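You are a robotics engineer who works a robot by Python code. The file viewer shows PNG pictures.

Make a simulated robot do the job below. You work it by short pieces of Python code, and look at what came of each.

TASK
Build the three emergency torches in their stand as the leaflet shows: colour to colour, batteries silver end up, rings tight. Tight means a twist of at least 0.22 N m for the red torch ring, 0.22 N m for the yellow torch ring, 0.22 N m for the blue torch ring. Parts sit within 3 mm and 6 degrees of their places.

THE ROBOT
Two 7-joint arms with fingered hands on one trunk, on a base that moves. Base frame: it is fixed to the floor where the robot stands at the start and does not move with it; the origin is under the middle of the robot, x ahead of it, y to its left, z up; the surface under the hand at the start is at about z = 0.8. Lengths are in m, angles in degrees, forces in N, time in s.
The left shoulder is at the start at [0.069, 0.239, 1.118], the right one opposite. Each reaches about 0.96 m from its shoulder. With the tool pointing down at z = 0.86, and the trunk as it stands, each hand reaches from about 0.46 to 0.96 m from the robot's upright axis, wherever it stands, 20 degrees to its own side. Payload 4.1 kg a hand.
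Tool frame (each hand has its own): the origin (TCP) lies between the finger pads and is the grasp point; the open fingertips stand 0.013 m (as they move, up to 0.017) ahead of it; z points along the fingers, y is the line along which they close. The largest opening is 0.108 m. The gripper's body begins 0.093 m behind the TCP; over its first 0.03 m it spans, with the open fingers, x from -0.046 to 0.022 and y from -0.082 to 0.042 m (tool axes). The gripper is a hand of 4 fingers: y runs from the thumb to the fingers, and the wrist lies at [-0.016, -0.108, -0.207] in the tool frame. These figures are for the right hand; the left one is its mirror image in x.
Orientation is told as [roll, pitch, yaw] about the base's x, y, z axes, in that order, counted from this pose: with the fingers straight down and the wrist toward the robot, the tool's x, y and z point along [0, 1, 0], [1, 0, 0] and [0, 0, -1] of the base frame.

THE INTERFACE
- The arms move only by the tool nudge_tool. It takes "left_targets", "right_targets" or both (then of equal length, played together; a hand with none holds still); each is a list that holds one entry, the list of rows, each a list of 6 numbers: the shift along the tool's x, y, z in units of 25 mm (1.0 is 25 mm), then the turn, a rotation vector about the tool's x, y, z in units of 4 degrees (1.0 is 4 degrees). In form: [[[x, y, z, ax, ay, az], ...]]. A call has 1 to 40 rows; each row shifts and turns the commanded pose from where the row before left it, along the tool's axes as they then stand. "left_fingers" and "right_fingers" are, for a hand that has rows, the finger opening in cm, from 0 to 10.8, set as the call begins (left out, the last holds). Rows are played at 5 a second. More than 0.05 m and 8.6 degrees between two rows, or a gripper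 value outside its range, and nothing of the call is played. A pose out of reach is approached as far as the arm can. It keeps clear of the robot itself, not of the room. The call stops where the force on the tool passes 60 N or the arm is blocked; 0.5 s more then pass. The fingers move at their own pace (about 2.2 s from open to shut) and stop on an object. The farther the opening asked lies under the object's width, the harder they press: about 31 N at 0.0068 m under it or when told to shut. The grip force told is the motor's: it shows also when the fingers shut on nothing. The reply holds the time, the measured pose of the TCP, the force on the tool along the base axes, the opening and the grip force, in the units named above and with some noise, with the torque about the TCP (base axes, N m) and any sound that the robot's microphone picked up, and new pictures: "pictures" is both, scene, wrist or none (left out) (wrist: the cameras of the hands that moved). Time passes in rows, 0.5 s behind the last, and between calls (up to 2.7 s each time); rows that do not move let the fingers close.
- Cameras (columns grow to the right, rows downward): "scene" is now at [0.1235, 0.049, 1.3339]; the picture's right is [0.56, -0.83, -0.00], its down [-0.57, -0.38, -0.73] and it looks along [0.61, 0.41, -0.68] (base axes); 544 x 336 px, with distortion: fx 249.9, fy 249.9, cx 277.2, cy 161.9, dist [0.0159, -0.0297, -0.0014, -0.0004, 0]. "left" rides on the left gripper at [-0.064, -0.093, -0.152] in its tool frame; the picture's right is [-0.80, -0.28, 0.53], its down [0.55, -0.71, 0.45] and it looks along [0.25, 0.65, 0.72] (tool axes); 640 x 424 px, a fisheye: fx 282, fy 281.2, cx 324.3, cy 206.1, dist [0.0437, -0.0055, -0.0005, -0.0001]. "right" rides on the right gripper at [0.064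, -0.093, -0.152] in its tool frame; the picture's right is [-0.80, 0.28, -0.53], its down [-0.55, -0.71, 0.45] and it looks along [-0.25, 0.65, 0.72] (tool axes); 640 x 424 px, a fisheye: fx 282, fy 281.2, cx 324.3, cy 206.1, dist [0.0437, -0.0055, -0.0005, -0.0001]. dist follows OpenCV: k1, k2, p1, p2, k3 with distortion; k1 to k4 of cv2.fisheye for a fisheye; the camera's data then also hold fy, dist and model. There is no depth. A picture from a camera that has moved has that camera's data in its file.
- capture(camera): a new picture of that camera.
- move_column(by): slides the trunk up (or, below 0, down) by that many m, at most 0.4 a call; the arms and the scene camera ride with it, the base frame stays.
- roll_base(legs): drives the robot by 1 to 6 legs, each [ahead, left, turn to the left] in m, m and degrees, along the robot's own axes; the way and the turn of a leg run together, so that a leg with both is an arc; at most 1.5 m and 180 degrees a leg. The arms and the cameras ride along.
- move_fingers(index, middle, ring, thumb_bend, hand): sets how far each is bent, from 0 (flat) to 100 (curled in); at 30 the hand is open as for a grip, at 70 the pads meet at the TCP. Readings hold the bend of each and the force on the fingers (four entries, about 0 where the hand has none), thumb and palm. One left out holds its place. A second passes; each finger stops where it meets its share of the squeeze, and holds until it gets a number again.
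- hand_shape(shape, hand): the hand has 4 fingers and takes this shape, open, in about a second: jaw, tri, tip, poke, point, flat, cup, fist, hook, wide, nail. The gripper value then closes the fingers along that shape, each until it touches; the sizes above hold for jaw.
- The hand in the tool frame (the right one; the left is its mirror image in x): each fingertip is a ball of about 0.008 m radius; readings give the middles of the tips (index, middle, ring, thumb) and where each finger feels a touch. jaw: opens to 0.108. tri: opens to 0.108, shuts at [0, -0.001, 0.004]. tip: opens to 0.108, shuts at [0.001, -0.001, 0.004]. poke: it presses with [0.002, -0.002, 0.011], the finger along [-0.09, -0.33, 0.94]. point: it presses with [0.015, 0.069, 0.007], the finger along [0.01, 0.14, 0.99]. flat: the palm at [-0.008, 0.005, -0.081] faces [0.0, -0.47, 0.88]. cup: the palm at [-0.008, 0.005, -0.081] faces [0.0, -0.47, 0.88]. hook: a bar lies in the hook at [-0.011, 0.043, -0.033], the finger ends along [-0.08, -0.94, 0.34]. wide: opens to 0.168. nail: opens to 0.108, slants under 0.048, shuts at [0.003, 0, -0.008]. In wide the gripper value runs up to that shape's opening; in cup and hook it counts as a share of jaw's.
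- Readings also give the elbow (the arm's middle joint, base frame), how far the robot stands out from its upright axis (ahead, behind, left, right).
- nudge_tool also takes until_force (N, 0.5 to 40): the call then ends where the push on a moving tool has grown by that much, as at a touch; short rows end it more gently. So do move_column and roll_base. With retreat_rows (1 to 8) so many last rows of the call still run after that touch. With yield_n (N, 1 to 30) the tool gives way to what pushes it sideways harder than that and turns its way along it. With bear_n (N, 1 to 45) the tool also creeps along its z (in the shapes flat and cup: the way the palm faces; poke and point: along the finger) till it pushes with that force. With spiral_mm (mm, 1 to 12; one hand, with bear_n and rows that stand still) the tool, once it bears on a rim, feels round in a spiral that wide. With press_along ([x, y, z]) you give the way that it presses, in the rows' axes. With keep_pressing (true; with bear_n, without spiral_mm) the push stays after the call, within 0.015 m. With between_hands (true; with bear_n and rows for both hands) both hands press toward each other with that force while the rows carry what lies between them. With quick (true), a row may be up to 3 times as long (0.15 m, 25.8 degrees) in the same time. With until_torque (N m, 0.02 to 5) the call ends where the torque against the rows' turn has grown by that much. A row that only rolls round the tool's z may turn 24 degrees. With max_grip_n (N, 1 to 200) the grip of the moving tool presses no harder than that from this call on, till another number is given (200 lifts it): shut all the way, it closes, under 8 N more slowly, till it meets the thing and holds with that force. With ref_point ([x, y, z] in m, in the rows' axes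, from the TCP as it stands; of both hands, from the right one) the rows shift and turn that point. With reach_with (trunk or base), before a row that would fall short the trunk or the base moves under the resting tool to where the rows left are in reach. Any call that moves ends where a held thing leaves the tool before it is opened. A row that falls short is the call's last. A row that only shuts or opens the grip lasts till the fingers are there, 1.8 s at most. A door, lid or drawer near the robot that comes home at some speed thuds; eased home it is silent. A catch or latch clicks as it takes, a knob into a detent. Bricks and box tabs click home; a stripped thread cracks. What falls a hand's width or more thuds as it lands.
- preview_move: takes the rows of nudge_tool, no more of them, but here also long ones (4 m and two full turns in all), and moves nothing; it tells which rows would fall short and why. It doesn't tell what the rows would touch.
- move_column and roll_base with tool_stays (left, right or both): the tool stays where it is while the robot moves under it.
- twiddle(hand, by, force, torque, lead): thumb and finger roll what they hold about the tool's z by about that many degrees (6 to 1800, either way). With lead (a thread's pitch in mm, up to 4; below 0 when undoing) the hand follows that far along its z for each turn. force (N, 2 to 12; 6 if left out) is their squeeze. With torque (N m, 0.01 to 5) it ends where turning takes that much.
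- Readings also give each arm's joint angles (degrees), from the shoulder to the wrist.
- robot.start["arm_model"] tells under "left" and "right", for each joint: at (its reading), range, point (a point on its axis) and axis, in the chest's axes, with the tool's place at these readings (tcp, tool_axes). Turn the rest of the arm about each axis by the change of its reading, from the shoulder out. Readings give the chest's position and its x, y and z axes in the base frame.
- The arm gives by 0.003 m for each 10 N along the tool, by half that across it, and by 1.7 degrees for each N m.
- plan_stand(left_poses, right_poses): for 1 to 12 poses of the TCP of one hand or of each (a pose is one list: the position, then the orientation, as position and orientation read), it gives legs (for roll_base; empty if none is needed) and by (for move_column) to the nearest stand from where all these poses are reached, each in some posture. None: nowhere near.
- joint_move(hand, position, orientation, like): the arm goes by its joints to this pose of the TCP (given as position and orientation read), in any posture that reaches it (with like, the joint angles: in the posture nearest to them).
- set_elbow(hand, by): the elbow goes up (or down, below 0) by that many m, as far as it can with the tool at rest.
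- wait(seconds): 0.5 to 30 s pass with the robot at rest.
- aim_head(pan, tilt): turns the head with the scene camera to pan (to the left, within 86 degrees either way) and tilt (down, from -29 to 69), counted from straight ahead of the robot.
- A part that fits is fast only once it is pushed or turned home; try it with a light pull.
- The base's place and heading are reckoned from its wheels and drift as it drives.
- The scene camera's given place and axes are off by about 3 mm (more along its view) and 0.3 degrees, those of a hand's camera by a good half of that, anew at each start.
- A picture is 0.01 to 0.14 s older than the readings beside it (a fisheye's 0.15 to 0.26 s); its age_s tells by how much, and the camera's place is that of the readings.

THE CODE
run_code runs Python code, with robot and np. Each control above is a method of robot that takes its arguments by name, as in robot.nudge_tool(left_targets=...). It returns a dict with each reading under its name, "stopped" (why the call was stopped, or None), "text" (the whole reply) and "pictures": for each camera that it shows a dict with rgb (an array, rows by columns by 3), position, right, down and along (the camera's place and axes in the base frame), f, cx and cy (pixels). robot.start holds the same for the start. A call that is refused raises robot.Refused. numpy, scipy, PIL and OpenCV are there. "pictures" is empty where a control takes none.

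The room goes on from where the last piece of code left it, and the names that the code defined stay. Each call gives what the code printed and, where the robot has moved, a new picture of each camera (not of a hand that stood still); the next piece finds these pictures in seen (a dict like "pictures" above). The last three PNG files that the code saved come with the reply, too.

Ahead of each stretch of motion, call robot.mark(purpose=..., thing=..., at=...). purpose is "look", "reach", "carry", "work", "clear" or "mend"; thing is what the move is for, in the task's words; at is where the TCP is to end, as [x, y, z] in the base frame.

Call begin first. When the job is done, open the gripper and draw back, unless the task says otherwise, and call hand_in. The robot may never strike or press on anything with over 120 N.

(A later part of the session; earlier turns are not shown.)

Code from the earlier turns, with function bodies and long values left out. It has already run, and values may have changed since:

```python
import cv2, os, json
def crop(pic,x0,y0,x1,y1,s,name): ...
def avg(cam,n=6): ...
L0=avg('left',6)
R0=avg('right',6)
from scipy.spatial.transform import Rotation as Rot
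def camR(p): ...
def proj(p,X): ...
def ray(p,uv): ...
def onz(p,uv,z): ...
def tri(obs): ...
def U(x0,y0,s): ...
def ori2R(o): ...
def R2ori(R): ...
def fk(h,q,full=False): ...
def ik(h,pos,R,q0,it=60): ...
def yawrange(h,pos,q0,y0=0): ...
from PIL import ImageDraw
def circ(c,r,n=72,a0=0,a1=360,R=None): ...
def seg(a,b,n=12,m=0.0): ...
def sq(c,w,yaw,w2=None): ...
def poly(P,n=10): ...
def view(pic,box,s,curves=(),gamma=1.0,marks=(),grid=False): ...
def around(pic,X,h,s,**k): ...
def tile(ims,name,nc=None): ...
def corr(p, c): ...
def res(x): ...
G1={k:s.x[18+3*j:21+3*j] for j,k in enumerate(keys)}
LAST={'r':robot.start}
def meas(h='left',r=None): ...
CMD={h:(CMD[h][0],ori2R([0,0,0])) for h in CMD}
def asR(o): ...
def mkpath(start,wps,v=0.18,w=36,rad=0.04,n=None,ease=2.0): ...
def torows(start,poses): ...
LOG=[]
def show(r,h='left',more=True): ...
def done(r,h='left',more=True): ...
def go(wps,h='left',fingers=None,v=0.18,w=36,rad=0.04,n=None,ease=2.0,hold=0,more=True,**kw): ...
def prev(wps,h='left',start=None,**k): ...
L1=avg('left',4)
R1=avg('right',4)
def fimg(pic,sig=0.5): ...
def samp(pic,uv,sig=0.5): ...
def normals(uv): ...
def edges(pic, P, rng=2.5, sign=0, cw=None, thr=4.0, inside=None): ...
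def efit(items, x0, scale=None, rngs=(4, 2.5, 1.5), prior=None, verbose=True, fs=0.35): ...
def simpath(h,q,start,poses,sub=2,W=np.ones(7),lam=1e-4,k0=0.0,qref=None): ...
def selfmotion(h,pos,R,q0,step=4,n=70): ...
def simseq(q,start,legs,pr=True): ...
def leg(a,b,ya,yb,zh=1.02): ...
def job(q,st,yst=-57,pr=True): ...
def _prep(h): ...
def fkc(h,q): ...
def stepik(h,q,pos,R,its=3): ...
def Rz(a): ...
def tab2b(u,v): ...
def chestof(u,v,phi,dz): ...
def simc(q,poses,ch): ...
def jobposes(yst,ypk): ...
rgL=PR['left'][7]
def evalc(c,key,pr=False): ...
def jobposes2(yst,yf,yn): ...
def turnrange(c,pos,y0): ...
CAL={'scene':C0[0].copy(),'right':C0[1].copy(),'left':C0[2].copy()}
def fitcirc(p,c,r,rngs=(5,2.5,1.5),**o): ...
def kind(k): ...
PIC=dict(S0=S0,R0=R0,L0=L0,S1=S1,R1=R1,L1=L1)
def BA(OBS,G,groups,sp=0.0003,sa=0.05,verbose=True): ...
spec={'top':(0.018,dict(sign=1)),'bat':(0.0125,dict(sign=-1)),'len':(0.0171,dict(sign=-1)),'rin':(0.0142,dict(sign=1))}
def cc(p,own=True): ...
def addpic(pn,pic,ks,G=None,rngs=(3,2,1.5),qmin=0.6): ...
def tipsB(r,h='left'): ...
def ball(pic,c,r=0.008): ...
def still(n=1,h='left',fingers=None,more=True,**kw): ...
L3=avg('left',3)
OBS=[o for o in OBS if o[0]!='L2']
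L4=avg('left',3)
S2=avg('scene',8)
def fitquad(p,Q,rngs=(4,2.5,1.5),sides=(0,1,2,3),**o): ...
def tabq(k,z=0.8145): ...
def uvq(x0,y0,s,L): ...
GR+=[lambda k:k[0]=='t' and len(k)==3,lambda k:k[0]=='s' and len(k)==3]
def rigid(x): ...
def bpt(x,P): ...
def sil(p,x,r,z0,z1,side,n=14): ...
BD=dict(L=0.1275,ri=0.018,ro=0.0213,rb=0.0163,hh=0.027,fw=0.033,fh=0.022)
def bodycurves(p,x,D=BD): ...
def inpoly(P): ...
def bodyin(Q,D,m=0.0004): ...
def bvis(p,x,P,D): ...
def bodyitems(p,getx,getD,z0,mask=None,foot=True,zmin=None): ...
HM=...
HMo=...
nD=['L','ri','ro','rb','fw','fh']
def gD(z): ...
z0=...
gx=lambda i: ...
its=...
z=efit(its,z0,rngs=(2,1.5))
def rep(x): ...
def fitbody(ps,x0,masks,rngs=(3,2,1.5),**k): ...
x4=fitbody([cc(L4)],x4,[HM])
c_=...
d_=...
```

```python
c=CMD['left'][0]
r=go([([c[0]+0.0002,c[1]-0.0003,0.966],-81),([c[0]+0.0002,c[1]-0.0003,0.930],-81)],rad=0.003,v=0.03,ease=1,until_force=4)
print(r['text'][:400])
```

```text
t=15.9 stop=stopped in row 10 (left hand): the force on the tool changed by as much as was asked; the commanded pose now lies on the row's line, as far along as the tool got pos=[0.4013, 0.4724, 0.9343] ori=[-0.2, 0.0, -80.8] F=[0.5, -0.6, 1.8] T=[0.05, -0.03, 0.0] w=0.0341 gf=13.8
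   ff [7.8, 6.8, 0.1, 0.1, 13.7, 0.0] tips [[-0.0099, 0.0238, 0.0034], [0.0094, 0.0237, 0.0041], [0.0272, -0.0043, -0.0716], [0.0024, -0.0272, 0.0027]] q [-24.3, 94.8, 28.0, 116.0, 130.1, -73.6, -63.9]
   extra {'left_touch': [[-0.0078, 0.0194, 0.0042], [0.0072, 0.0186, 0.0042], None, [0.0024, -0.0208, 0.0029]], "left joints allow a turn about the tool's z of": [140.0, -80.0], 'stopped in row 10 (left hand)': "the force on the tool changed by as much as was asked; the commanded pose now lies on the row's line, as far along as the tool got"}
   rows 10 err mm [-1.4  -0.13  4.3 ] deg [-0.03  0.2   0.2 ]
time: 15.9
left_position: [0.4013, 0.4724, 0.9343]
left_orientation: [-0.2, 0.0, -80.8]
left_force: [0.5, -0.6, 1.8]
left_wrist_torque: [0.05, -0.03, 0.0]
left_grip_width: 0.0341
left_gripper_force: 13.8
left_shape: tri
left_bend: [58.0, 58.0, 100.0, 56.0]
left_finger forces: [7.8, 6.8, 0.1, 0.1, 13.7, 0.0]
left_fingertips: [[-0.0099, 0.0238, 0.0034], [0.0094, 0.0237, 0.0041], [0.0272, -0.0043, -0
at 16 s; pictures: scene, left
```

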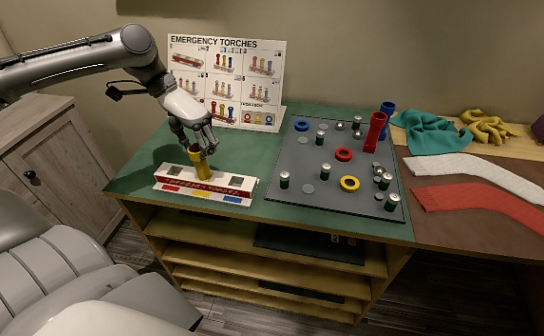

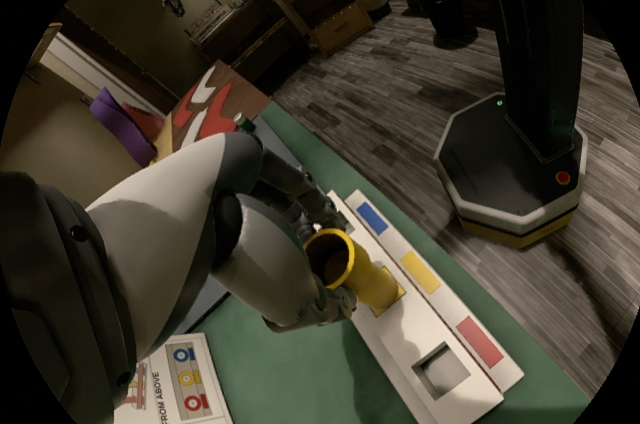

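```python
def resync(h,poses,start):
    p,R=meas(h); P=np.array([start[0]]+[a for a,b in poses]); Rs=[start[1]]+[b for a,b in poses]; best=None
    for i in range(len(P)-1):
        d=P[i+1]-P[i]; w=Rot.from_matrix(Rs[i+1]@Rs[i].T).as_rotvec()*0.1; e=Rot.from_matrix(R@Rs[i].T).as_rotvec()*0.1
        D=np.r_[d,w];E=np.r_[p-P[i],e]; t=np.clip(E@D/max(D@D,1e-12),0,1); c=np.linalg.norm(E-t*D)
        if best is None or c<best[0]: best=(c,P[i]+t*d,Rot.from_rotvec(w*10*t).as_matrix()@Rs[i])
    CMD[h]=(best[1],best[2])
def go(wps,h='left',fingers=None,v=0.18,w=36,rad=0.04,n=None,ease=2.0,hold=0,pre=0,more=False,**kw):
    st=CMD[h];poses=mkpath(st,wps,v,w,rad,n,ease); rows=[[0]*6]*pre+torows(st,poses)+[[0]*6]*hold
    a={h+'_targets':[rows]}
    if fingers is not None: a[h+'_fingers']=fingers
    r=robot.nudge_tool(**a,**kw); CMD[h]=poses[-1]
    done(r,h,more)
    if r['stopped']: resync(h,poses,st)
    p,R=meas(h); print('   rows',len(rows),'err mm',np.round((p-CMD[h][0])*1000,2),'deg',np.round(np.degrees(Rot.from_matrix(R@CMD[h][1].T).as_rotvec()),2))
    return r
def show(r,h='left',more=True):
    s='t=%.1f pos=%s ori=%s F=%s T=%s w=%s gf=%s q=%s'%(r['time'],r[h+'_position'],r[h+'_orientation'],r[h+'_force'],r[h+'_wrist_torque'],r[h+'_grip_width'],r[h+'_gripper_force'],[round(a) for a in r[h+'_joint angles']])
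    print(s)
    if r['stopped']: print('   STOP',r['stopped'][:160])
    if more: print('   ff',r[h+'_finger forces'],'tips',r[h+'_fingertips'],'touch',r.get(h+'_touch'))
    ex={k:v for k,v in r.items() if k not in robot.start and k!='pictures' and 'touch'!=k[-5:] and not k.startswith('stopped in') and 'joints allow' not in k and not (k.endswith('mean force') and not k.startswith(h))}
    if ex: print('   extra',ex)
CMD['left']=(np.r_[CMD['left'][0][:2],0.9343],CMD['left'][1])
c=CMD['left'][0]
robot.mark(purpose='clear',thing='yellow torch body',at=[c[0],c[1],1.0])
r=go([([c[0],c[1],1.0],-81)],fingers=6.4,pre=3,hold=1)
L5=avg('left',3);L5['cam']='left'
qn=np.array(r['left_joint angles']);ch=chestof(0.18,0.03,0,0)
sm=selfmotion('left',*CMD['left'],qn,step=6)
for qq,el in [(qn,np.array(r['left_elbow']))]+sm[::2]:
    p_,R_,_,_=fkc('left',qq); st=(ch[1]@p_+ch[0],ch[1]@R_)
    ps=mkpath(st,[([0.877,0.139,1.0],-25),([0.877,0.139,0.93],-25)]); Q,E,EL=simc(qq,ps,ch)
    print(qq.round(0),el.round(2),st[0].round(2),'->',Q[-1].round(0),E.max().round(4),EL[-1].round(2))
```

```text
t=19.0 pos=[0.4021, 0.4731, 0.9996] ori=[-0.1, 0.0, -80.8] F=[-0.5, 0.0, -0.4] T=[-0.02, 0.01, 0.03] w=0.0642 gf=0.1 q=[-23, 95, 37, 114, 133, -82, -58]
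   rows 8 err mm [-0.6   0.57 -0.4 ] deg [-0.02  0.1   0.2 ]
[-23.  95.  37. 114. 133. -82. -58.] [0.06 0.62 1.17] [0.3  0.43 1.  ] -> [-64. 145.  62.  85. 106. -17.  23.] 0.4364 [0.19 0.39 1.31]
[-62. 104.  67. 111. 140. -74. -68.] [0.06 0.61 1.23] [0.3  0.43 1.  ] -> [-64. 145.  62.  85. 105. -17.  23.] 0.4362 [0.19 0.39 1.31]
[-53. 103.  60. 111. 140. -75. -67.] [0.06 0.61 1.22] [0.3  0.43 1.  ] -> [-64. 145.  62.  85. 106. -17.  23.] 0.4362 [0.19 0.39 1.31]
[-44. 102.  52. 112. 139. -76. -65.] [0.06 0.61 1.21] [0.3  0.43 1.  ] -> [-64. 145.  62.  85. 106. -17.  23.] 0.4363 [0.19 0.39 1.31]
[-35. 100.  45. 112. 137. -78. -63.] [0.06 0.62 1.19] [0.3  0.43 1.  ] -> [-64. 145.  62.  85. 106. -17.  23.] 0.4364 [0.19 0.39 1.31]
[-27.  97.  39. 113. 135. -80. -61.] [0.06 0.62 1.17] [0.3  0.43 1.  ] -> [-64. 145.  62.  85. 106. -17.  23.] 0.4364 [0.19 0.39 1.31]
[-14.  91.  33. 114. 131. -86. -55.] [0.07 0.62 1.16] [0.3  0.43 1.  ] -> [ 80.  21. -53.  55.  73. -63.  -1.] 0.0011 [0.45 0.24 1.09]
[ -7.  85.  31. 115. 127. -92. -51.] [0.07 0.62 1.12] [0.3  0.43 1.  ] -> [ 79.  20. -51.  54.  71. -64.  -2.] 0.0001 [0.45 0.24 1.08]
[ -1.  79.  31. 116. 124. -98. -47.] [0.08 0.62 1.08] [0.3  0.43 1.  ] -> [ 78.  19. -47.  54.  68. -66.  -2.] 0.0001 [0.45 0.24 1.08]
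[   4.   73.   32.  116.  121. -105.  -43.] [0.1  0.61 1.04] [0.3  0.43 1.  ] -> [ 77.  17. -43.  54.  64. -68.  -4.] 0.0001 [0.45 0.23 1.07]
at 19 s; pictures: scene, left
```

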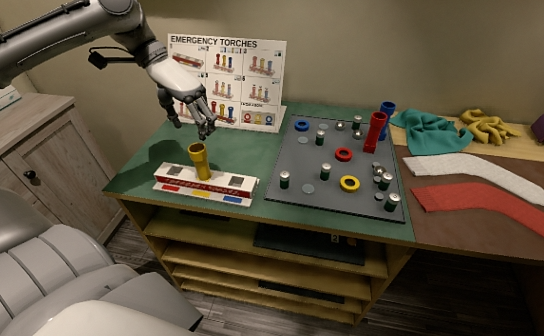

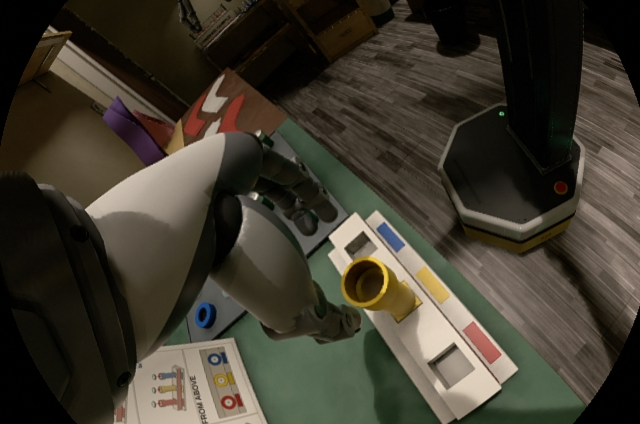

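```python
robot.mark(purpose='reach',thing='blue torch body',at=[0.877,0.139,0.93])
r=done(robot.set_elbow(hand='left',by=-0.09),more=False);print(r['left_elbow'])
r=done(robot.roll_base(legs=[[0.066,-0.171,21.1]]),more=False);print(r['text'])
```

```text
t=20.2 pos=[0.4017, 0.4729, 0.9994] ori=[-0.2, 0.0, -80.8] F=[-0.2, 0.3, 0.6] T=[-0.01, 0.0, -0.01] w=0.0642 gf=0.1 q=[-5, 82, 32, 116, 125, -95, -49]
[0.0836, 0.6208, 1.0813]
t=22.3 pos=[0.3057, 0.4284, 0.9994] ori=[-0.1, 0.0, -60.4] F=[0.9, -0.7, 0.1] T=[-0.02, 0.0, 0.0] w=0.0642 gf=0.1 q=[-5, 82, 32, 116, 125, -95, -49]
time: 22.3
left_position: [0.3057, 0.4284, 0.9994]
left_orientation: [-0.1, 0.0, -60.4]
left_force: [0.9, -0.7, 0.1]
left_wrist_torque: [-0.02, 0.0, 0.0]
left_grip_width: 0.0642
left_gripper_force: 0.1
left_shape: tri
left_bend: [46.0, 47.0, 95.0, 46.0]
left_finger forces: [0.1, 0.0, 0.1, 0.0, 0.1, 0.0]
left_fingertips: [[-0.0097, 0.04, 0.0045], [0.0089, 0.0388, 0.0044], [0.0271, -0.0073, -0.0606], [0.004, -0.0403, 0.0029]]
left_joint angles: [-5.4, 81.9, 32.0, 116.1, 125.3, -94.8, -48.9]
left_elbow: [-0.045, 0.4538, 1.0822]
right_position: [0.7092, -0.1951, 1.1008]
right_orientation: [0.0, 0.0, 55.6]
right_force: [-0.1, 0.6, -0.2]
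right_wrist_torque: [0.02, 0.05, 0.0]
right_grip_width: 0.1078
right_gripper_force: 0.0
right_shape: jaw
right_bend: [30.0, 30.0, 30.0, 30.0]
right_finger forces: [0.0, 0.0, 0.0, 0.0, 0.0, 0.1]
right_fingertips: [[0.0084, 0.0605, 0.0044], [-0.0102, 0.062, 0.0041], [-0.0283, 0.0619, -0.0001], [-0.0068, -0.0606, 0.0014]]
right_joint angles: [71.8, 84.5, -43.5, 128.4, 93.5, -69.6, 30.8]
right_elbow: [0.5388, -0.6018, 1.2106]
trunk travel left (down, up): [-0.628, 0.312]
robot x, y, heading: [0.0961, -0.1551, 20.7]
stands out: [0.641, 0.289, 0.692, 0.641]
chest position: [0.0985, -0.1547, 1.1213]
chest axes: [[0.9363, 0.3512, -0.0025], [-0.3512, 0.9363, -0.0008], [0.0021, 0.0016, 1.0]]
head pan, tilt: [33.8, 42.9]
at 22 s; pictures: scene, right, left
```

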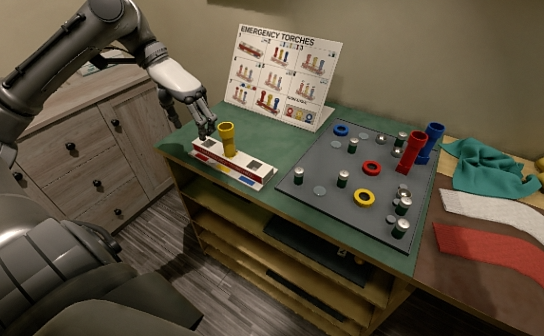

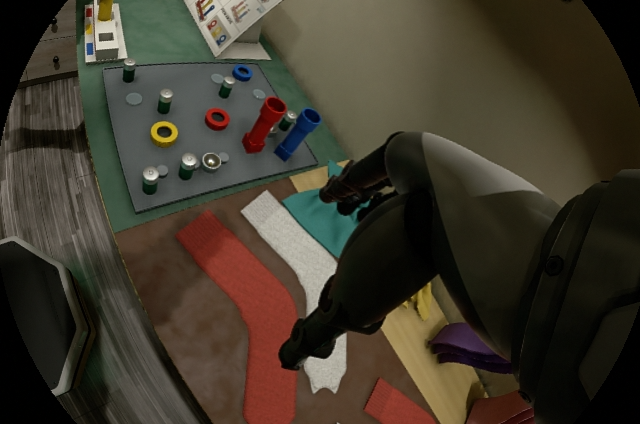

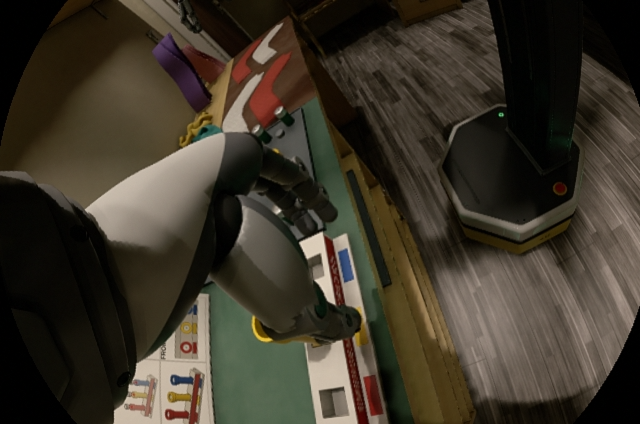

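```python
for h in ('left','right'):
    p,R=meas(h); CMD[h]=(p,asR(LAST['r'][h+'_orientation'][2]-(0.2 if h=='left' else 0)))
S3=avg('scene',6);R3=avg('right',4);L6=avg('left',3);S3['cam']='scene';R3['cam']='right';L6['cam']='left'
for n in PIC: PIC[n]['old']=True
L5['old']=True
DR=np.zeros(3)
def drift(p,d):
    q=dict(p);Rd=Rz(np.degrees(d[2]));c0=np.array([0.6,0.25,0]);q['position']=Rd@(p['position']-c0)+c0+[d[0],d[1],0]
    for k in('right','down','along'):q[k]=Rd@p[k]
    return q
def cc(p,own=True):
    fimg(p); q=corr(p,CAL[p['cam']]+(p.get('own',0) if own else 0)); return drift(q,DR) if p.get('old') else q
def BA(OBS,G,groups,sp=0.0005,sa=0.07,verbose=1):
    global DR
    from scipy.sparse import lil_matrix
    ks=sorted({o[1] for o in OBS}); pn=sorted({o[0] for o in OBS}); cn=['scene','right','left']
    byp={n:[o for o in OBS if o[0]==n] for n in pn}
    idx={n:np.array([ks.index(o[1]) for o in byp[n]]) for n in pn}; uv={n:np.array([o[2] for o in byp[n]]) for n in pn}
    sg={n:np.array([0.45 if o[1][:3]=='bat' else 0.25 for o in byp[n]])[:,None] for n in pn}
    o1=21;o2=21+6*len(pn); gi=[np.array([i for i,k in enumerate(ks) if g(k)]) for g in groups]
    def rp(x,i):
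        n=pn[i];p=PIC[n]; j=cn.index(p['cam']); q=corr(p,x[6*j:6*j+6]+x[o1+6*i:o1+6*i+6])
        if p.get('old'): q=drift(q,x[18:21])
        return ((proj(q,x[o2:].reshape(-1,3)[idx[n]])-uv[n])/sg[n]).ravel()
    N=o2+3*len(ks); Lp=[]
    pr=np.r_[np.concatenate([[a]*3+[np.radians(b)]*3 for a,b in [(0.003,0.3),(0.0018,0.18),(0.0018,0.18)]]),0.02,0.02,0.03,([sp]*3+[np.radians(sa)]*3)*len(pn)]
    A=np.zeros((o2,N));A[np.arange(o2),np.arange(o2)]=1/pr;Lp.append(A)
    for g in gi:
        if len(g)>1:
            B=np.zeros((len(g),N));B[:,o2+3*g+2]=(np.eye(len(g))-1/len(g))/0.0001;Lp.append(B)
    Lp=np.vstack(Lp)
    x=np.r_[np.concatenate([CAL[c] for c in cn]),DR,np.concatenate([PIC[n].get('own',np.zeros(6)) for n in pn]),np.concatenate([G[k] for k in ks])]
    for it in range(8):
        H=Lp.T@Lp;g=H@x;rms=[]
        for i,n in enumerate(pn):
            r=rp(x,i);J=np.zeros((len(r),N));j=cn.index(PIC[n]['cam'])
            for a in range(6):
                y=x.copy();y[6*j+a]+=1e-6;J[:,6*j+a]=J[:,o1+6*i+a]=(rp(y,i)-r)/1e-6
            if PIC[n].get('old'):
                for a in range(3): y=x.copy();y[18+a]+=1e-6;J[:,18+a]=(rp(y,i)-r)/1e-6
            for a in range(3):
                y=x.copy();y[o2+a::3]+=1e-6;d=(rp(y,i)-r)/1e-6;J[np.arange(len(r)),o2+3*np.repeat(idx[n],2)+a]=d
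            w=1/np.sqrt(1+r**2) if it<3 else 1/(1+(r/2)**2);H+=J.T@(J*w[:,None]);g+=J.T@(w*r);rms.append(np.sqrt(np.mean(r**2)))
        x=x-np.linalg.solve(H,g)
    sd=np.sqrt(np.diag(np.linalg.inv(H)));DR=x[18:21]
    for j,c in enumerate(cn):
        CAL[c]=x[6*j:6*j+6]
        if verbose: print(c,(x[6*j:6*j+3]*1e3).round(2),np.degrees(x[6*j+3:6*j+6]).round(3),'sd',(sd[6*j:6*j+3]*1e3).round(2),np.degrees(sd[6*j+3:6*j+6]).round(3))
    if verbose: print('drift',DR[:2]*1e3,np.degrees(DR[2]))
    for i,n in enumerate(pn):
        d=x[o1+6*i:o1+6*i+6]; PIC[n]['own']=d
        if verbose>1 or (verbose and rms[i]>1.2): print('  ',n,'rms %.2f'%rms[i],(d[:3]*1e3).round(2),np.degrees(d[3:]).round(3))
    for j,k in enumerate(ks):
        G[k]=x[o2+3*j:o2+3*j+3]
        if verbose>1 and not (k[0] in 'st' and len(k)==3): print(k,G[k],(sd[o2+3*j:o2+3*j+3]*1e3).round(1))
    for k in ('sR','sY','sB'): G[k]=np.mean([G['%s%d'%(k,i)] for i in range(4)],0)
allk=['rtop','btop']+['bat%d'%i for i in range(1,7)]+['lens1','lens2','lens3','ringY','ringR','ringB']
view(cc(S3),(180,100,460,260),5,curves=[circ(G1[k],spec[kind(k)][0],24) for k in allk]+[poly(np.array([G1['%s%d'%(k,i)] for i in range(4)]),5) for k in('sR','sB','tR','tY','tB')]).save('a.png')
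view(cc(R3),(70,0,330,220),5,curves=[circ(G1[k],spec[kind(k)][0],24) for k in allk]+[poly(np.array([G1['%s%d'%(k,i)] for i in range(4)]),5) for k in('sR','sB','tR','tY','tB')]).save('b.png')
```

```text
at 22 s; pictures: a.png, b.png
```

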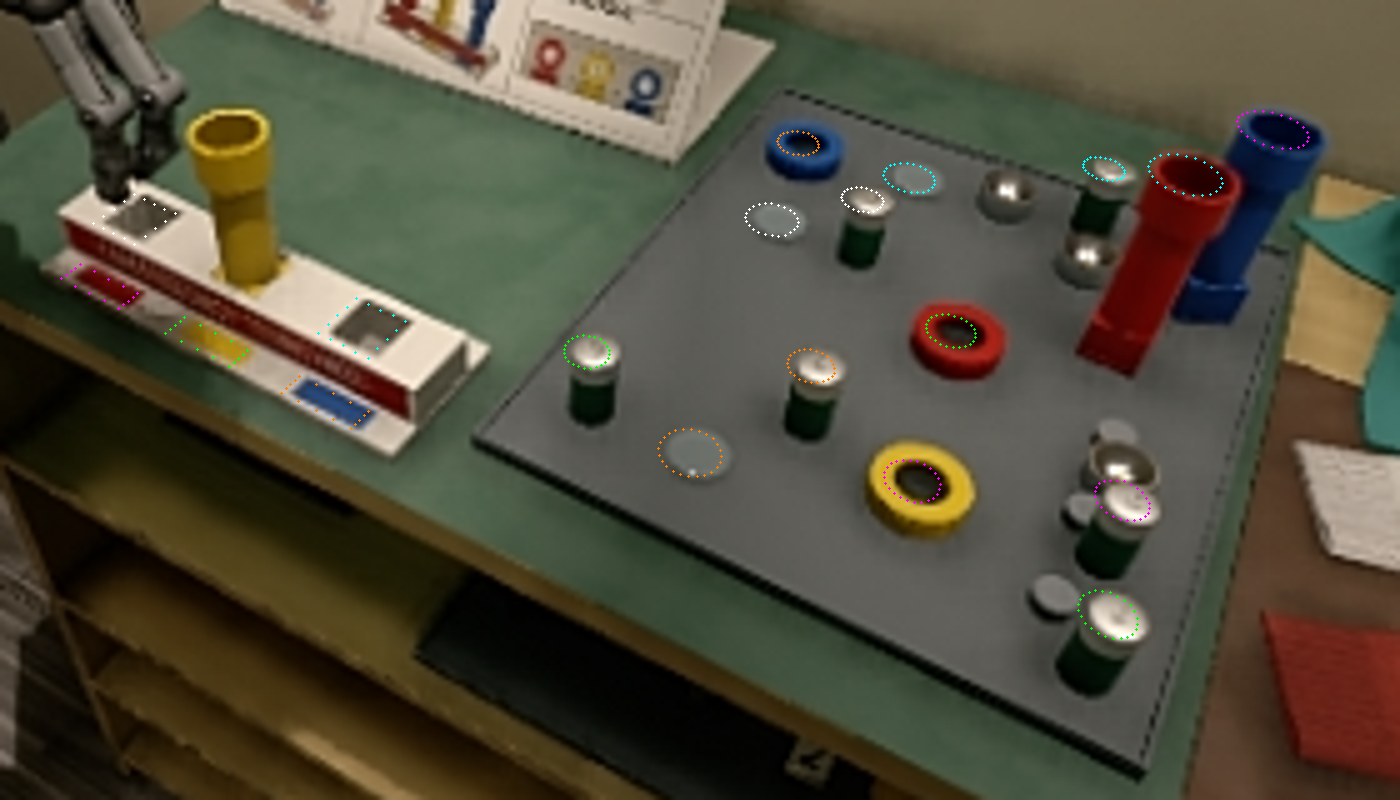

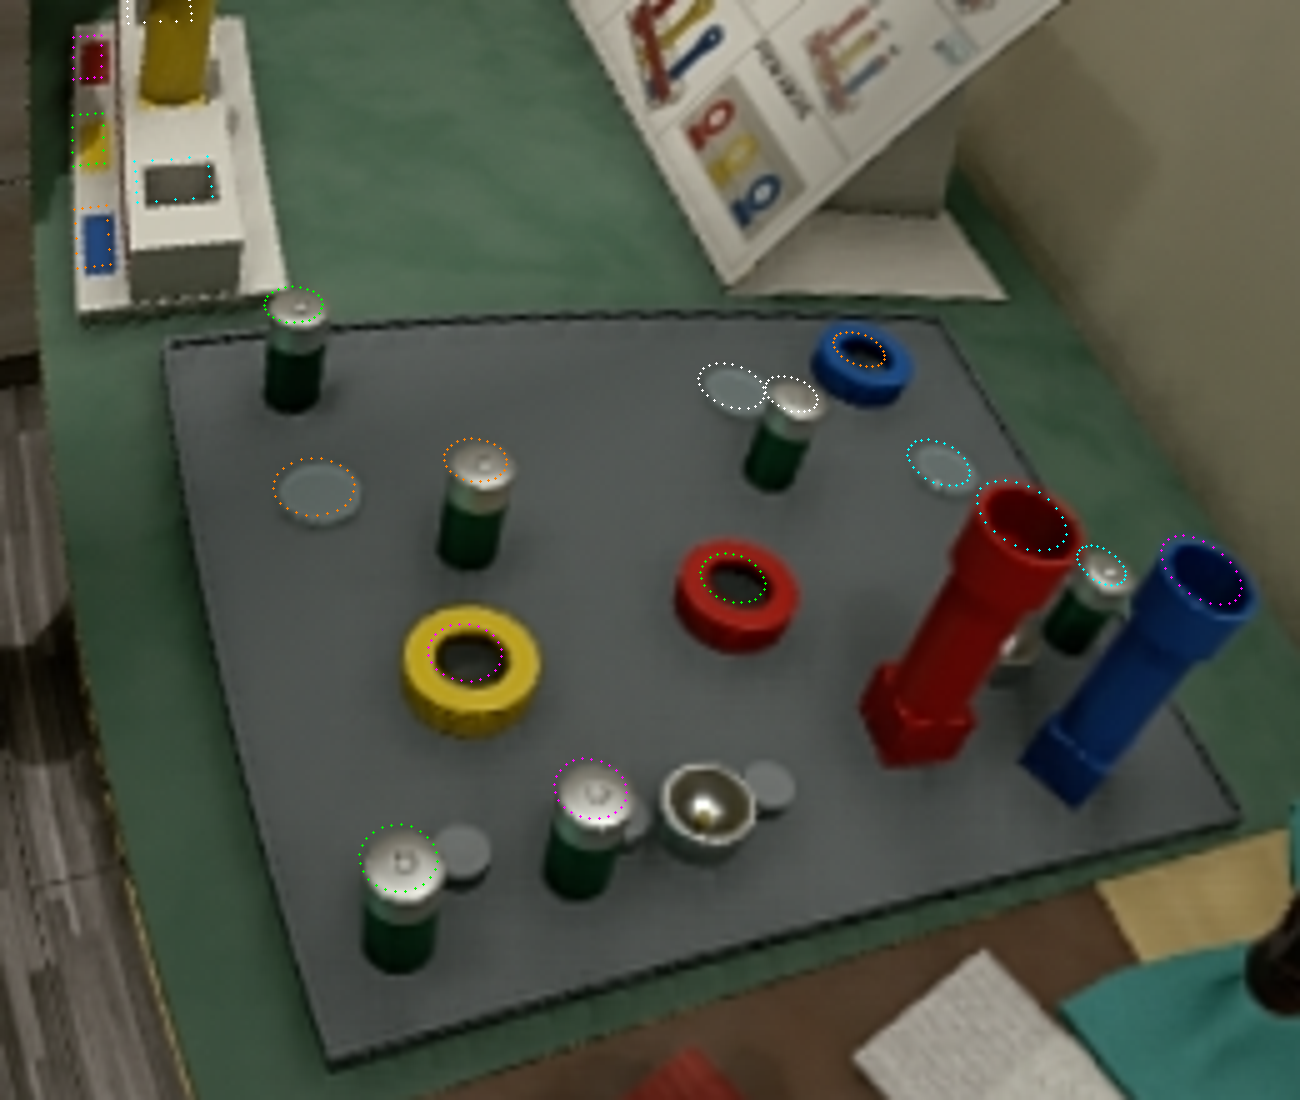

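```python
def addquads(pn,pic,ks,rngs=(3,2,1.5)):
    PIC[pn]=pic;p=cc(pic);ims=[]
    for k in ks:
        Q=np.array([G1['%s%d'%(k,i)] for i in range(4)]); Qf=fitquad(p,Q,rngs=rngs,sign=1)
        for i in range(4): OBS.append((pn,'%s%d'%(k,i),proj(p,Qf[i])[0],0,1))
        im=around(p,Qf.mean(0),36,2.5,curves=[poly(Qf,5)]);ImageDraw.Draw(im).text((2,2),pn+' '+k,fill=(255,0,0));ims.append(im)
    return ims
ims=addquads('L5',L5,['sR','tR','tY','tB'])
ims+=addpic('S3',S3,allk,rngs=(2,1.5))+addpic('R3',R3,[k for k in allk if k not in('lens2','lens3')],rngs=(2,1.5))
ims+=addquads('S3',S3,['sB','sR'],(2,1.5))+addquads('R3',R3,['sB'],(2,1.5))+addquads('L6',L6,['sR','tR','tB'],(3,2,1.5))
tile(ims,'a.png',10)
BA(OBS,G1,GR,verbose=2)
print([G1[k] for k in ('sR','sY','sB')])
z0=np.r_[G1['btop'][:2],np.radians(52)];g_=lambda z:np.r_[z[0],z[1],G1['btop'][2],0,0,z[2]]
z=efit(bodyitems(cc(R3),g_,lambda z:BD,z0)+bodyitems(cc(R1),g_,lambda z:BD,z0),z0,rngs=(2,1.5));print(z,np.degrees(z[2]))
```

```text
scene [ 0.81  1.9  -2.02] [ 0.075 -0.082 -0.095] sd [1.39 1.48 1.17] [0.102 0.103 0.081]
right [2.94 2.46 0.75] [ 0.092 -0.146  0.049] sd [1.   0.99 1.11] [0.077 0.088 0.076]
left [-1.21  0.56  0.47] [ 0.219 -0.03  -0.039] sd [0.85 0.85 0.96] [0.084 0.085 0.083]
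drift [ 3.1553 -2.7176] -0.2888259484608653
   L0 rms 0.59 [0.07 0.01 0.14] [ 0.065  0.016 -0.003]
   L1 rms 0.26 [-0.23  0.41 -0.22] [ 0.04   0.008 -0.001]
   L3 rms 0.35 [-0.31 -0.65 -0.1 ] [-0.064  0.038  0.049]
   L4 rms 0.31 [ 0.32  0.39 -0.23] [ 0.015 -0.071 -0.035]
   L5 rms 0.36 [0.16 0.3  0.63] [ 0.029  0.003 -0.002]
   L6 rms 0.61 [-0.1  -0.43 -0.17] [-0.052  0.002 -0.015]
   R0 rms 0.26 [ 0.29  0.16 -0.12] [ 0.023 -0.024  0.004]
   R1 rms 0.42 [-0.05  0.09  0.03] [-0.002 -0.012  0.028]
   R3 rms 0.56 [-0.01 -0.06  0.15] [-0.007  0.014 -0.025]
   S0 rms 0.43 [ 0.01  0.04 -0.2 ] [ 0.01  -0.01   0.002]
   S1 rms 0.44 [0.12 0.07 0.01] [ 0.004 -0.021 -0.003]
   S3 rms 0.49 [-0.11 -0.05  0.14] [-0.01   0.026 -0.004]
bat1 [0.521  0.2857 0.856 ] [0.7 0.7 1.3]
bat2 [0.6116 0.2061 0.856 ] [0.7 0.8 1.3]
bat3 [0.7446 0.2883 0.856 ] [0.9 0.9 1.3]
bat4 [0.8933 0.2186 0.856 ] [1.1 1.  1.3]
bat5 [0.6659 0.0539 0.856 ] [0.8 0.9 1.3]
bat6 [0.6037 0.0195 0.856 ] [0.8 0.8 1.3]
btop [0.8799 0.1351 0.9389] [1.  1.  1.3]
lens1 [0.5464 0.2238 0.8131] [0.7 0.7 1.4]
lens2 [0.7286 0.3414 0.8131] [0.8 0.9 1.4]
lens3 [0.8381 0.318  0.8131] [1.  1.  1.4]
ringB [0.7934 0.3825 0.8242] [0.9 1.  1.4]
ringR [0.7271 0.1961 0.8242] [0.8 0.8 1.4]
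ringY [0.6197 0.1347 0.8241] [0.7 0.8 1.4]
rtop [0.803  0.1402 0.9389] [0.9 0.9 1.3]
ytop [0.6275 0.2751 0.9389] [0.7 0.8 1.3]
ytop2 [0.5613 0.2992 0.9389] [0.7 0.8 1.3]
[array([0.3753, 0.5537, 0.8432]), array([0.4069, 0.4697, 0.8432]), array([0.4386, 0.3856, 0.8432])]
   fit n=437 med=0.18 in=0.94
[0.8793 0.135  0.811 ] 46.46821954560514
at 22 s; pictures: a.png
```

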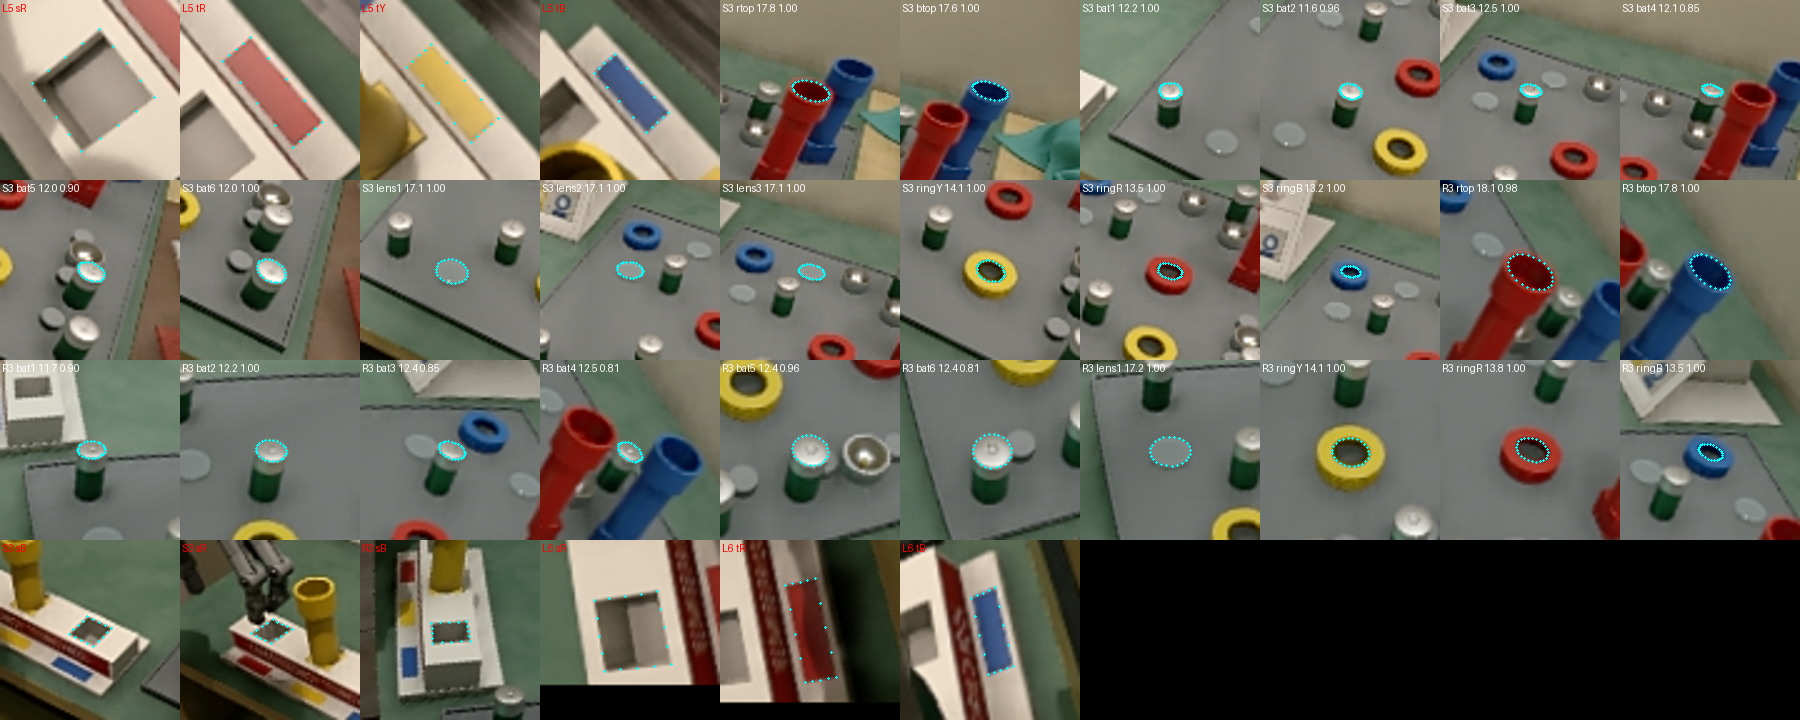

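```python
def chnow():
    r=LAST['r'];A=np.array(r['chest axes']);u,s_,vt=np.linalg.svd(A.T);return np.array(r['chest position'])+(u@vt)@np.array([0.003,0.0018,-0.0036]),u@vt
def simgo(wps,**k):
    ps=mkpath(CMD['left'],wps,**k);Q,E,EL=simc(np.array(LAST['r']['left_joint angles']),ps,chnow());mg=np.minimum(Q-rgL[:,0],rgL[:,1]-Q).min(0)
    print('   sim q',Q[-1].round(0),'err %.4f'%E.max(),'margins',mg.round(0),'q2max %.0f'%Q[:,1].max(),'elbow zmin %.2f'%EL[:,2].min());return E.max(),Q
def pic(cam='left',n=3):
    p=avg(cam,n);p['cam']=cam;return p
b=G1['btop'];sB=G1['sB']
wps=[([b[0],b[1],1.0],-20),([b[0],b[1],0.972],-20)]
simgo(wps+[([b[0],b[1],0.93],-20),([b[0],b[1],1.0],-20),([sB[0],sB[1],1.0],-46),([sB[0],sB[1],0.934],-46)])
r=go(wps,fingers=5.6,v=0.22,hold=1,rad=0.04)
L7=pic()
ims=addpic('L7',L7,['btop','rtop']);tile(ims,'a.png')
p=cc(L7);z0=np.r_[G1['btop'][:2],np.radians(46.5)]
z=efit(bodyitems(p,g_,lambda z:BD,z0,HMo),z0,rngs=(3,1.5));print(z,np.degrees(z[2]))
view(p,(290,200,440,380),6,curves=bodycurves(p,g_(z)),gamma=0.7).save('b.png')
```

```text
sim q [ 20.  83.  -8. 119. 109. -70. -31.] err 0.0001 margins [ 62.  44.  97.  25.  39.  21. 124.] q2max 86 elbow zmin 1.07
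t=27.0 pos=[0.8826, 0.1355, 0.9719] ori=[0.1, 0.2, -19.7] F=[-0.4, 0.6, 0.3] T=[-0.03, -0.02, -0.02] w=0.0566 gf=0.2 q=[80, 21, -47, 57, 65, -69, 6]
   rows 19 err mm [ 2.72  0.43 -0.1 ] deg [0.16 0.15 0.3 ]
   fit n=187 med=0.17 in=0.86
[0.8789 0.1362 0.831 ] 47.614525783102266
at 27 s; pictures: scene, left, a.png, b.png
```

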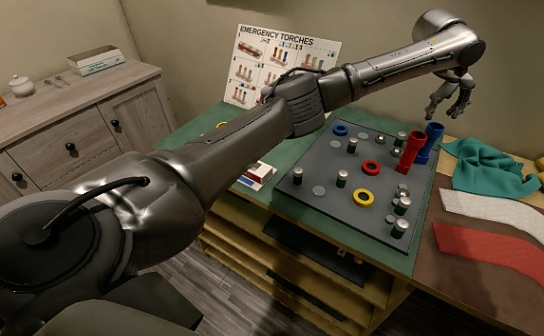

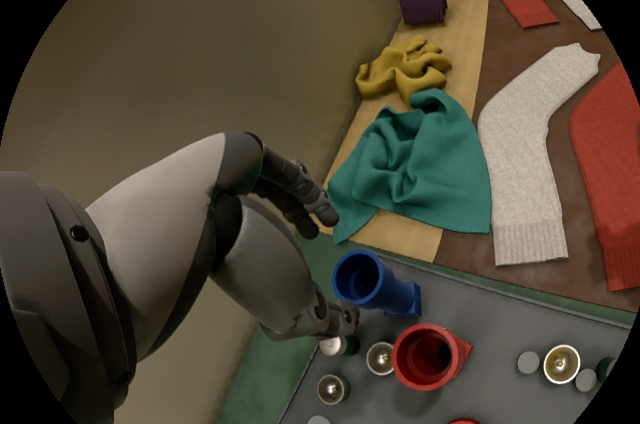

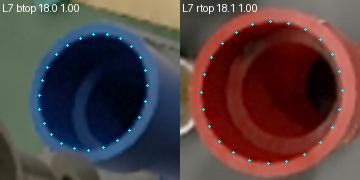

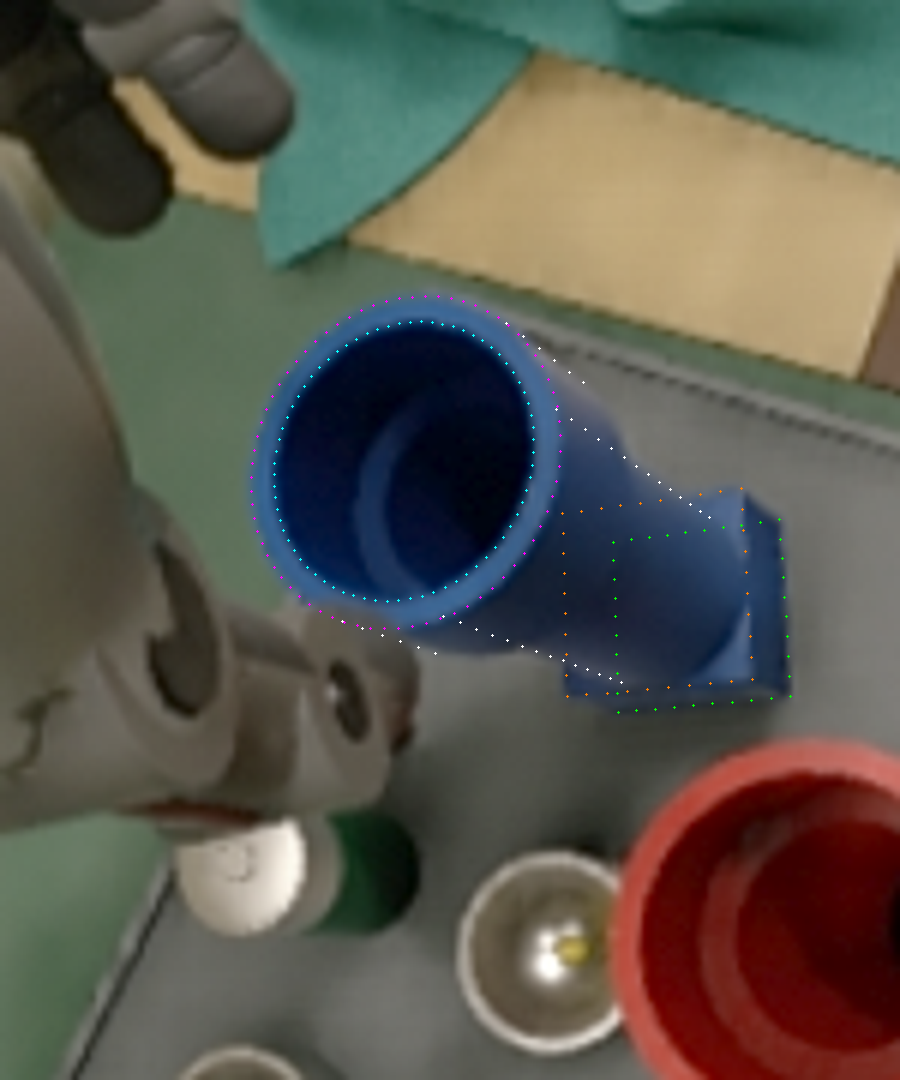

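```python
Ms=[]
for P_,t_ in ((L0,None),(L1,4.6),(L3,8.8),(L4,13.0),(L5,19.0),(L6,22.3),(L7,27.0)):
    r_=robot.start if t_ is None else [l for l in LOG if abs(l['time']-t_)<0.06][0]
    pp,RR=meas('left',r_);Ms.append((RR.T@(P_['position']-pp),camR(P_)@RR));print(Ms[-1][0])
MT=np.mean([m[0] for m in Ms],0);u_,s_,vt_=np.linalg.svd(np.mean([m[1] for m in Ms],0));MR=u_@vt_
print(MT,[np.degrees(Rot.from_matrix(m[1]@MR.T).magnitude()).round(2) for m in Ms])
def tcp(P_):
    R=camR(P_).T@MR; return P_['position']-R@MT,R
def rebase(P_): CMD['left']=tcp(P_)
print(tcp(L7)[0],R2ori(tcp(L7)[1]))
rebase(L7)
r=go([([z[0],z[1],0.958],-20),([z[0],z[1],0.930],-20)],v=0.1,rad=0.008)
r=still(1,fingers=0,max_grip_n=14)
L8=pic();print(tcp(L8)[0])
```

```text
[-0.0648 -0.0925 -0.1515]
[-0.0647 -0.093  -0.1512]
[-0.0658 -0.0941 -0.1507]
[-0.0657 -0.0912 -0.153 ]
[-0.0662 -0.0918 -0.1506]
[-0.0652 -0.0913 -0.1507]
[-0.0635 -0.0926 -0.1511]
[-0.0651 -0.0924 -0.1513] [np.float64(0.05), np.float64(0.17), np.float64(0.15), np.float64(0.06), np.float64(0.1), np.float64(0.22), np.float64(0.19)]
[0.8824 0.1374 0.9714] [  0.0911   0.3757 -19.6266]
t=28.3 pos=[0.8782, 0.1354, 0.9297] ori=[-0.2, -0.4, -20.3] F=[0.2, -0.9, 0.2] T=[0.01, 0.01, -0.01] w=0.0566 gf=0.0 q=[76, 21, -48, 60, 63, -66, 7]
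   rows 5 err mm [-0.71 -0.76 -0.3 ] deg [-0.33 -0.31 -0.3 ]
t=29.8 pos=[0.8782, 0.1356, 0.9301] ori=[-0.2, -0.4, -20.2] F=[0.0, -1.0, -0.2] T=[0.01, -0.03, 0.01] w=0.0358 gf=7.3 q=[76, 21, -48, 60, 63, -66, 7]
   ff [2.2, 1.2, 0.0, 0.1, 3.4, 0.1] tips [[-0.0088, 0.0247, 0.0039], [0.0092, 0.0238, 0.0031], [0.0271, -0.0073, -0.0606], [0.0018, -0.0291, 0.0028]] touch [[-0.0081, 0.0177, 0.0048], [0.0067, 0.0189, 0.0041], None, [0.0007, -0.0224, 0.0032]]
   extra {'left_mean force': [-0.1, 0.17, 0.06]}
[0.878  0.1366 0.9301]
at 30 s; pictures: scene, left
```

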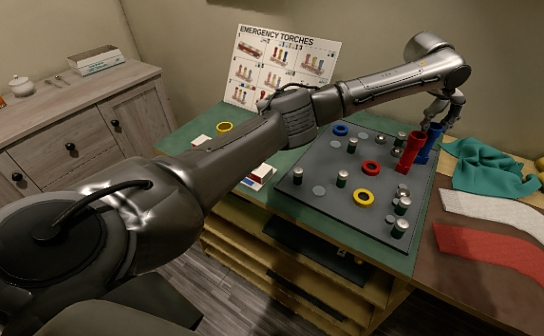

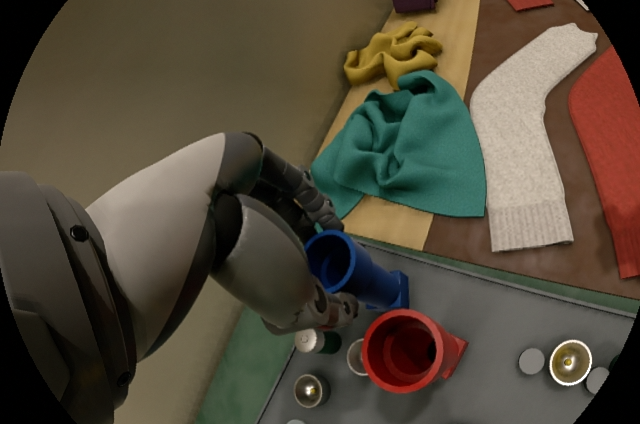

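```python
robot.mark(purpose='carry',thing='blue torch body',at=[sB[0],sB[1],0.934])
ztop_tool=0.9389-tcp(L8)[0][2]
c=CMD['left'][0]
wps=[([c[0],c[1],1.0],-20),([0.85,0.235,1.0],-24),([sB[0],sB[1],1.0],-47),([sB[0],sB[1],0.977],-47)]
simgo(wps)
r=go(wps,rad=0.025,v=0.2,pre=1,hold=1,more=True)
L9=pic();p=cc(L9);pp,RR=tcp(L9);print(pp,R2ori(RR))
x=np.r_[pp+RR@np.array([-0.001,0.0005,-ztop_tool]),0,0,np.radians(20.6)]
x=fitbody([p],x,[HM]);f=rep(x)
view(p,(290,190,500,400),5,curves=bodycurves(p,x)+[poly(np.array([G1['%s%d'%(k,i)] for i in range(4)])) for k in('sB','tB','tY')],gamma=0.9,grid=True).save('a.png')
```

```text
sim q [ 22.  82.  -2. 118. 112. -77. -30.] err 0.0000 margins [ 88.  44.  99.  26.  51.  34. 142.] q2max 82 elbow zmin 1.06
t=35.1 pos=[0.4386, 0.388, 0.9747] ori=[0.0, -0.2, -47.0] F=[0.0, 0.5, 0.0] T=[-0.02, -0.03, 0.03] w=0.0335 gf=14.0 q=[23, 83, -5, 118, 112, -75, -30]
   ff [7.1, 5.6, 0.0, 0.1, 12.8, 0.0] tips [[-0.0096, 0.0235, 0.0042], [0.0088, 0.0236, 0.0041], [0.0277, -0.0046, -0.0709], [0.0023, -0.0268, 0.0025]] touch [[-0.0092, 0.0196, 0.0049], [0.0066, 0.0182, 0.0039], None, [0.0004, -0.0223, 0.003]]
   rows 20 err mm [-0.03  2.39 -2.3 ] deg [-0.15 -0.14 -0.  ]
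[0.4387 0.3873 0.9733] [ -0.0046  -0.1323 -46.9632]
   fit n=169 med=0.22 in=0.87
top [0.4365 0.3871 0.9822] foot [0.4399 0.3883 0.8537] tilt [ 0.55 -1.51] yaw 19.9 top in tool [-0.0022 -0.0007 -0.0075]
at 35 s; pictures: scene, left, a.png
```

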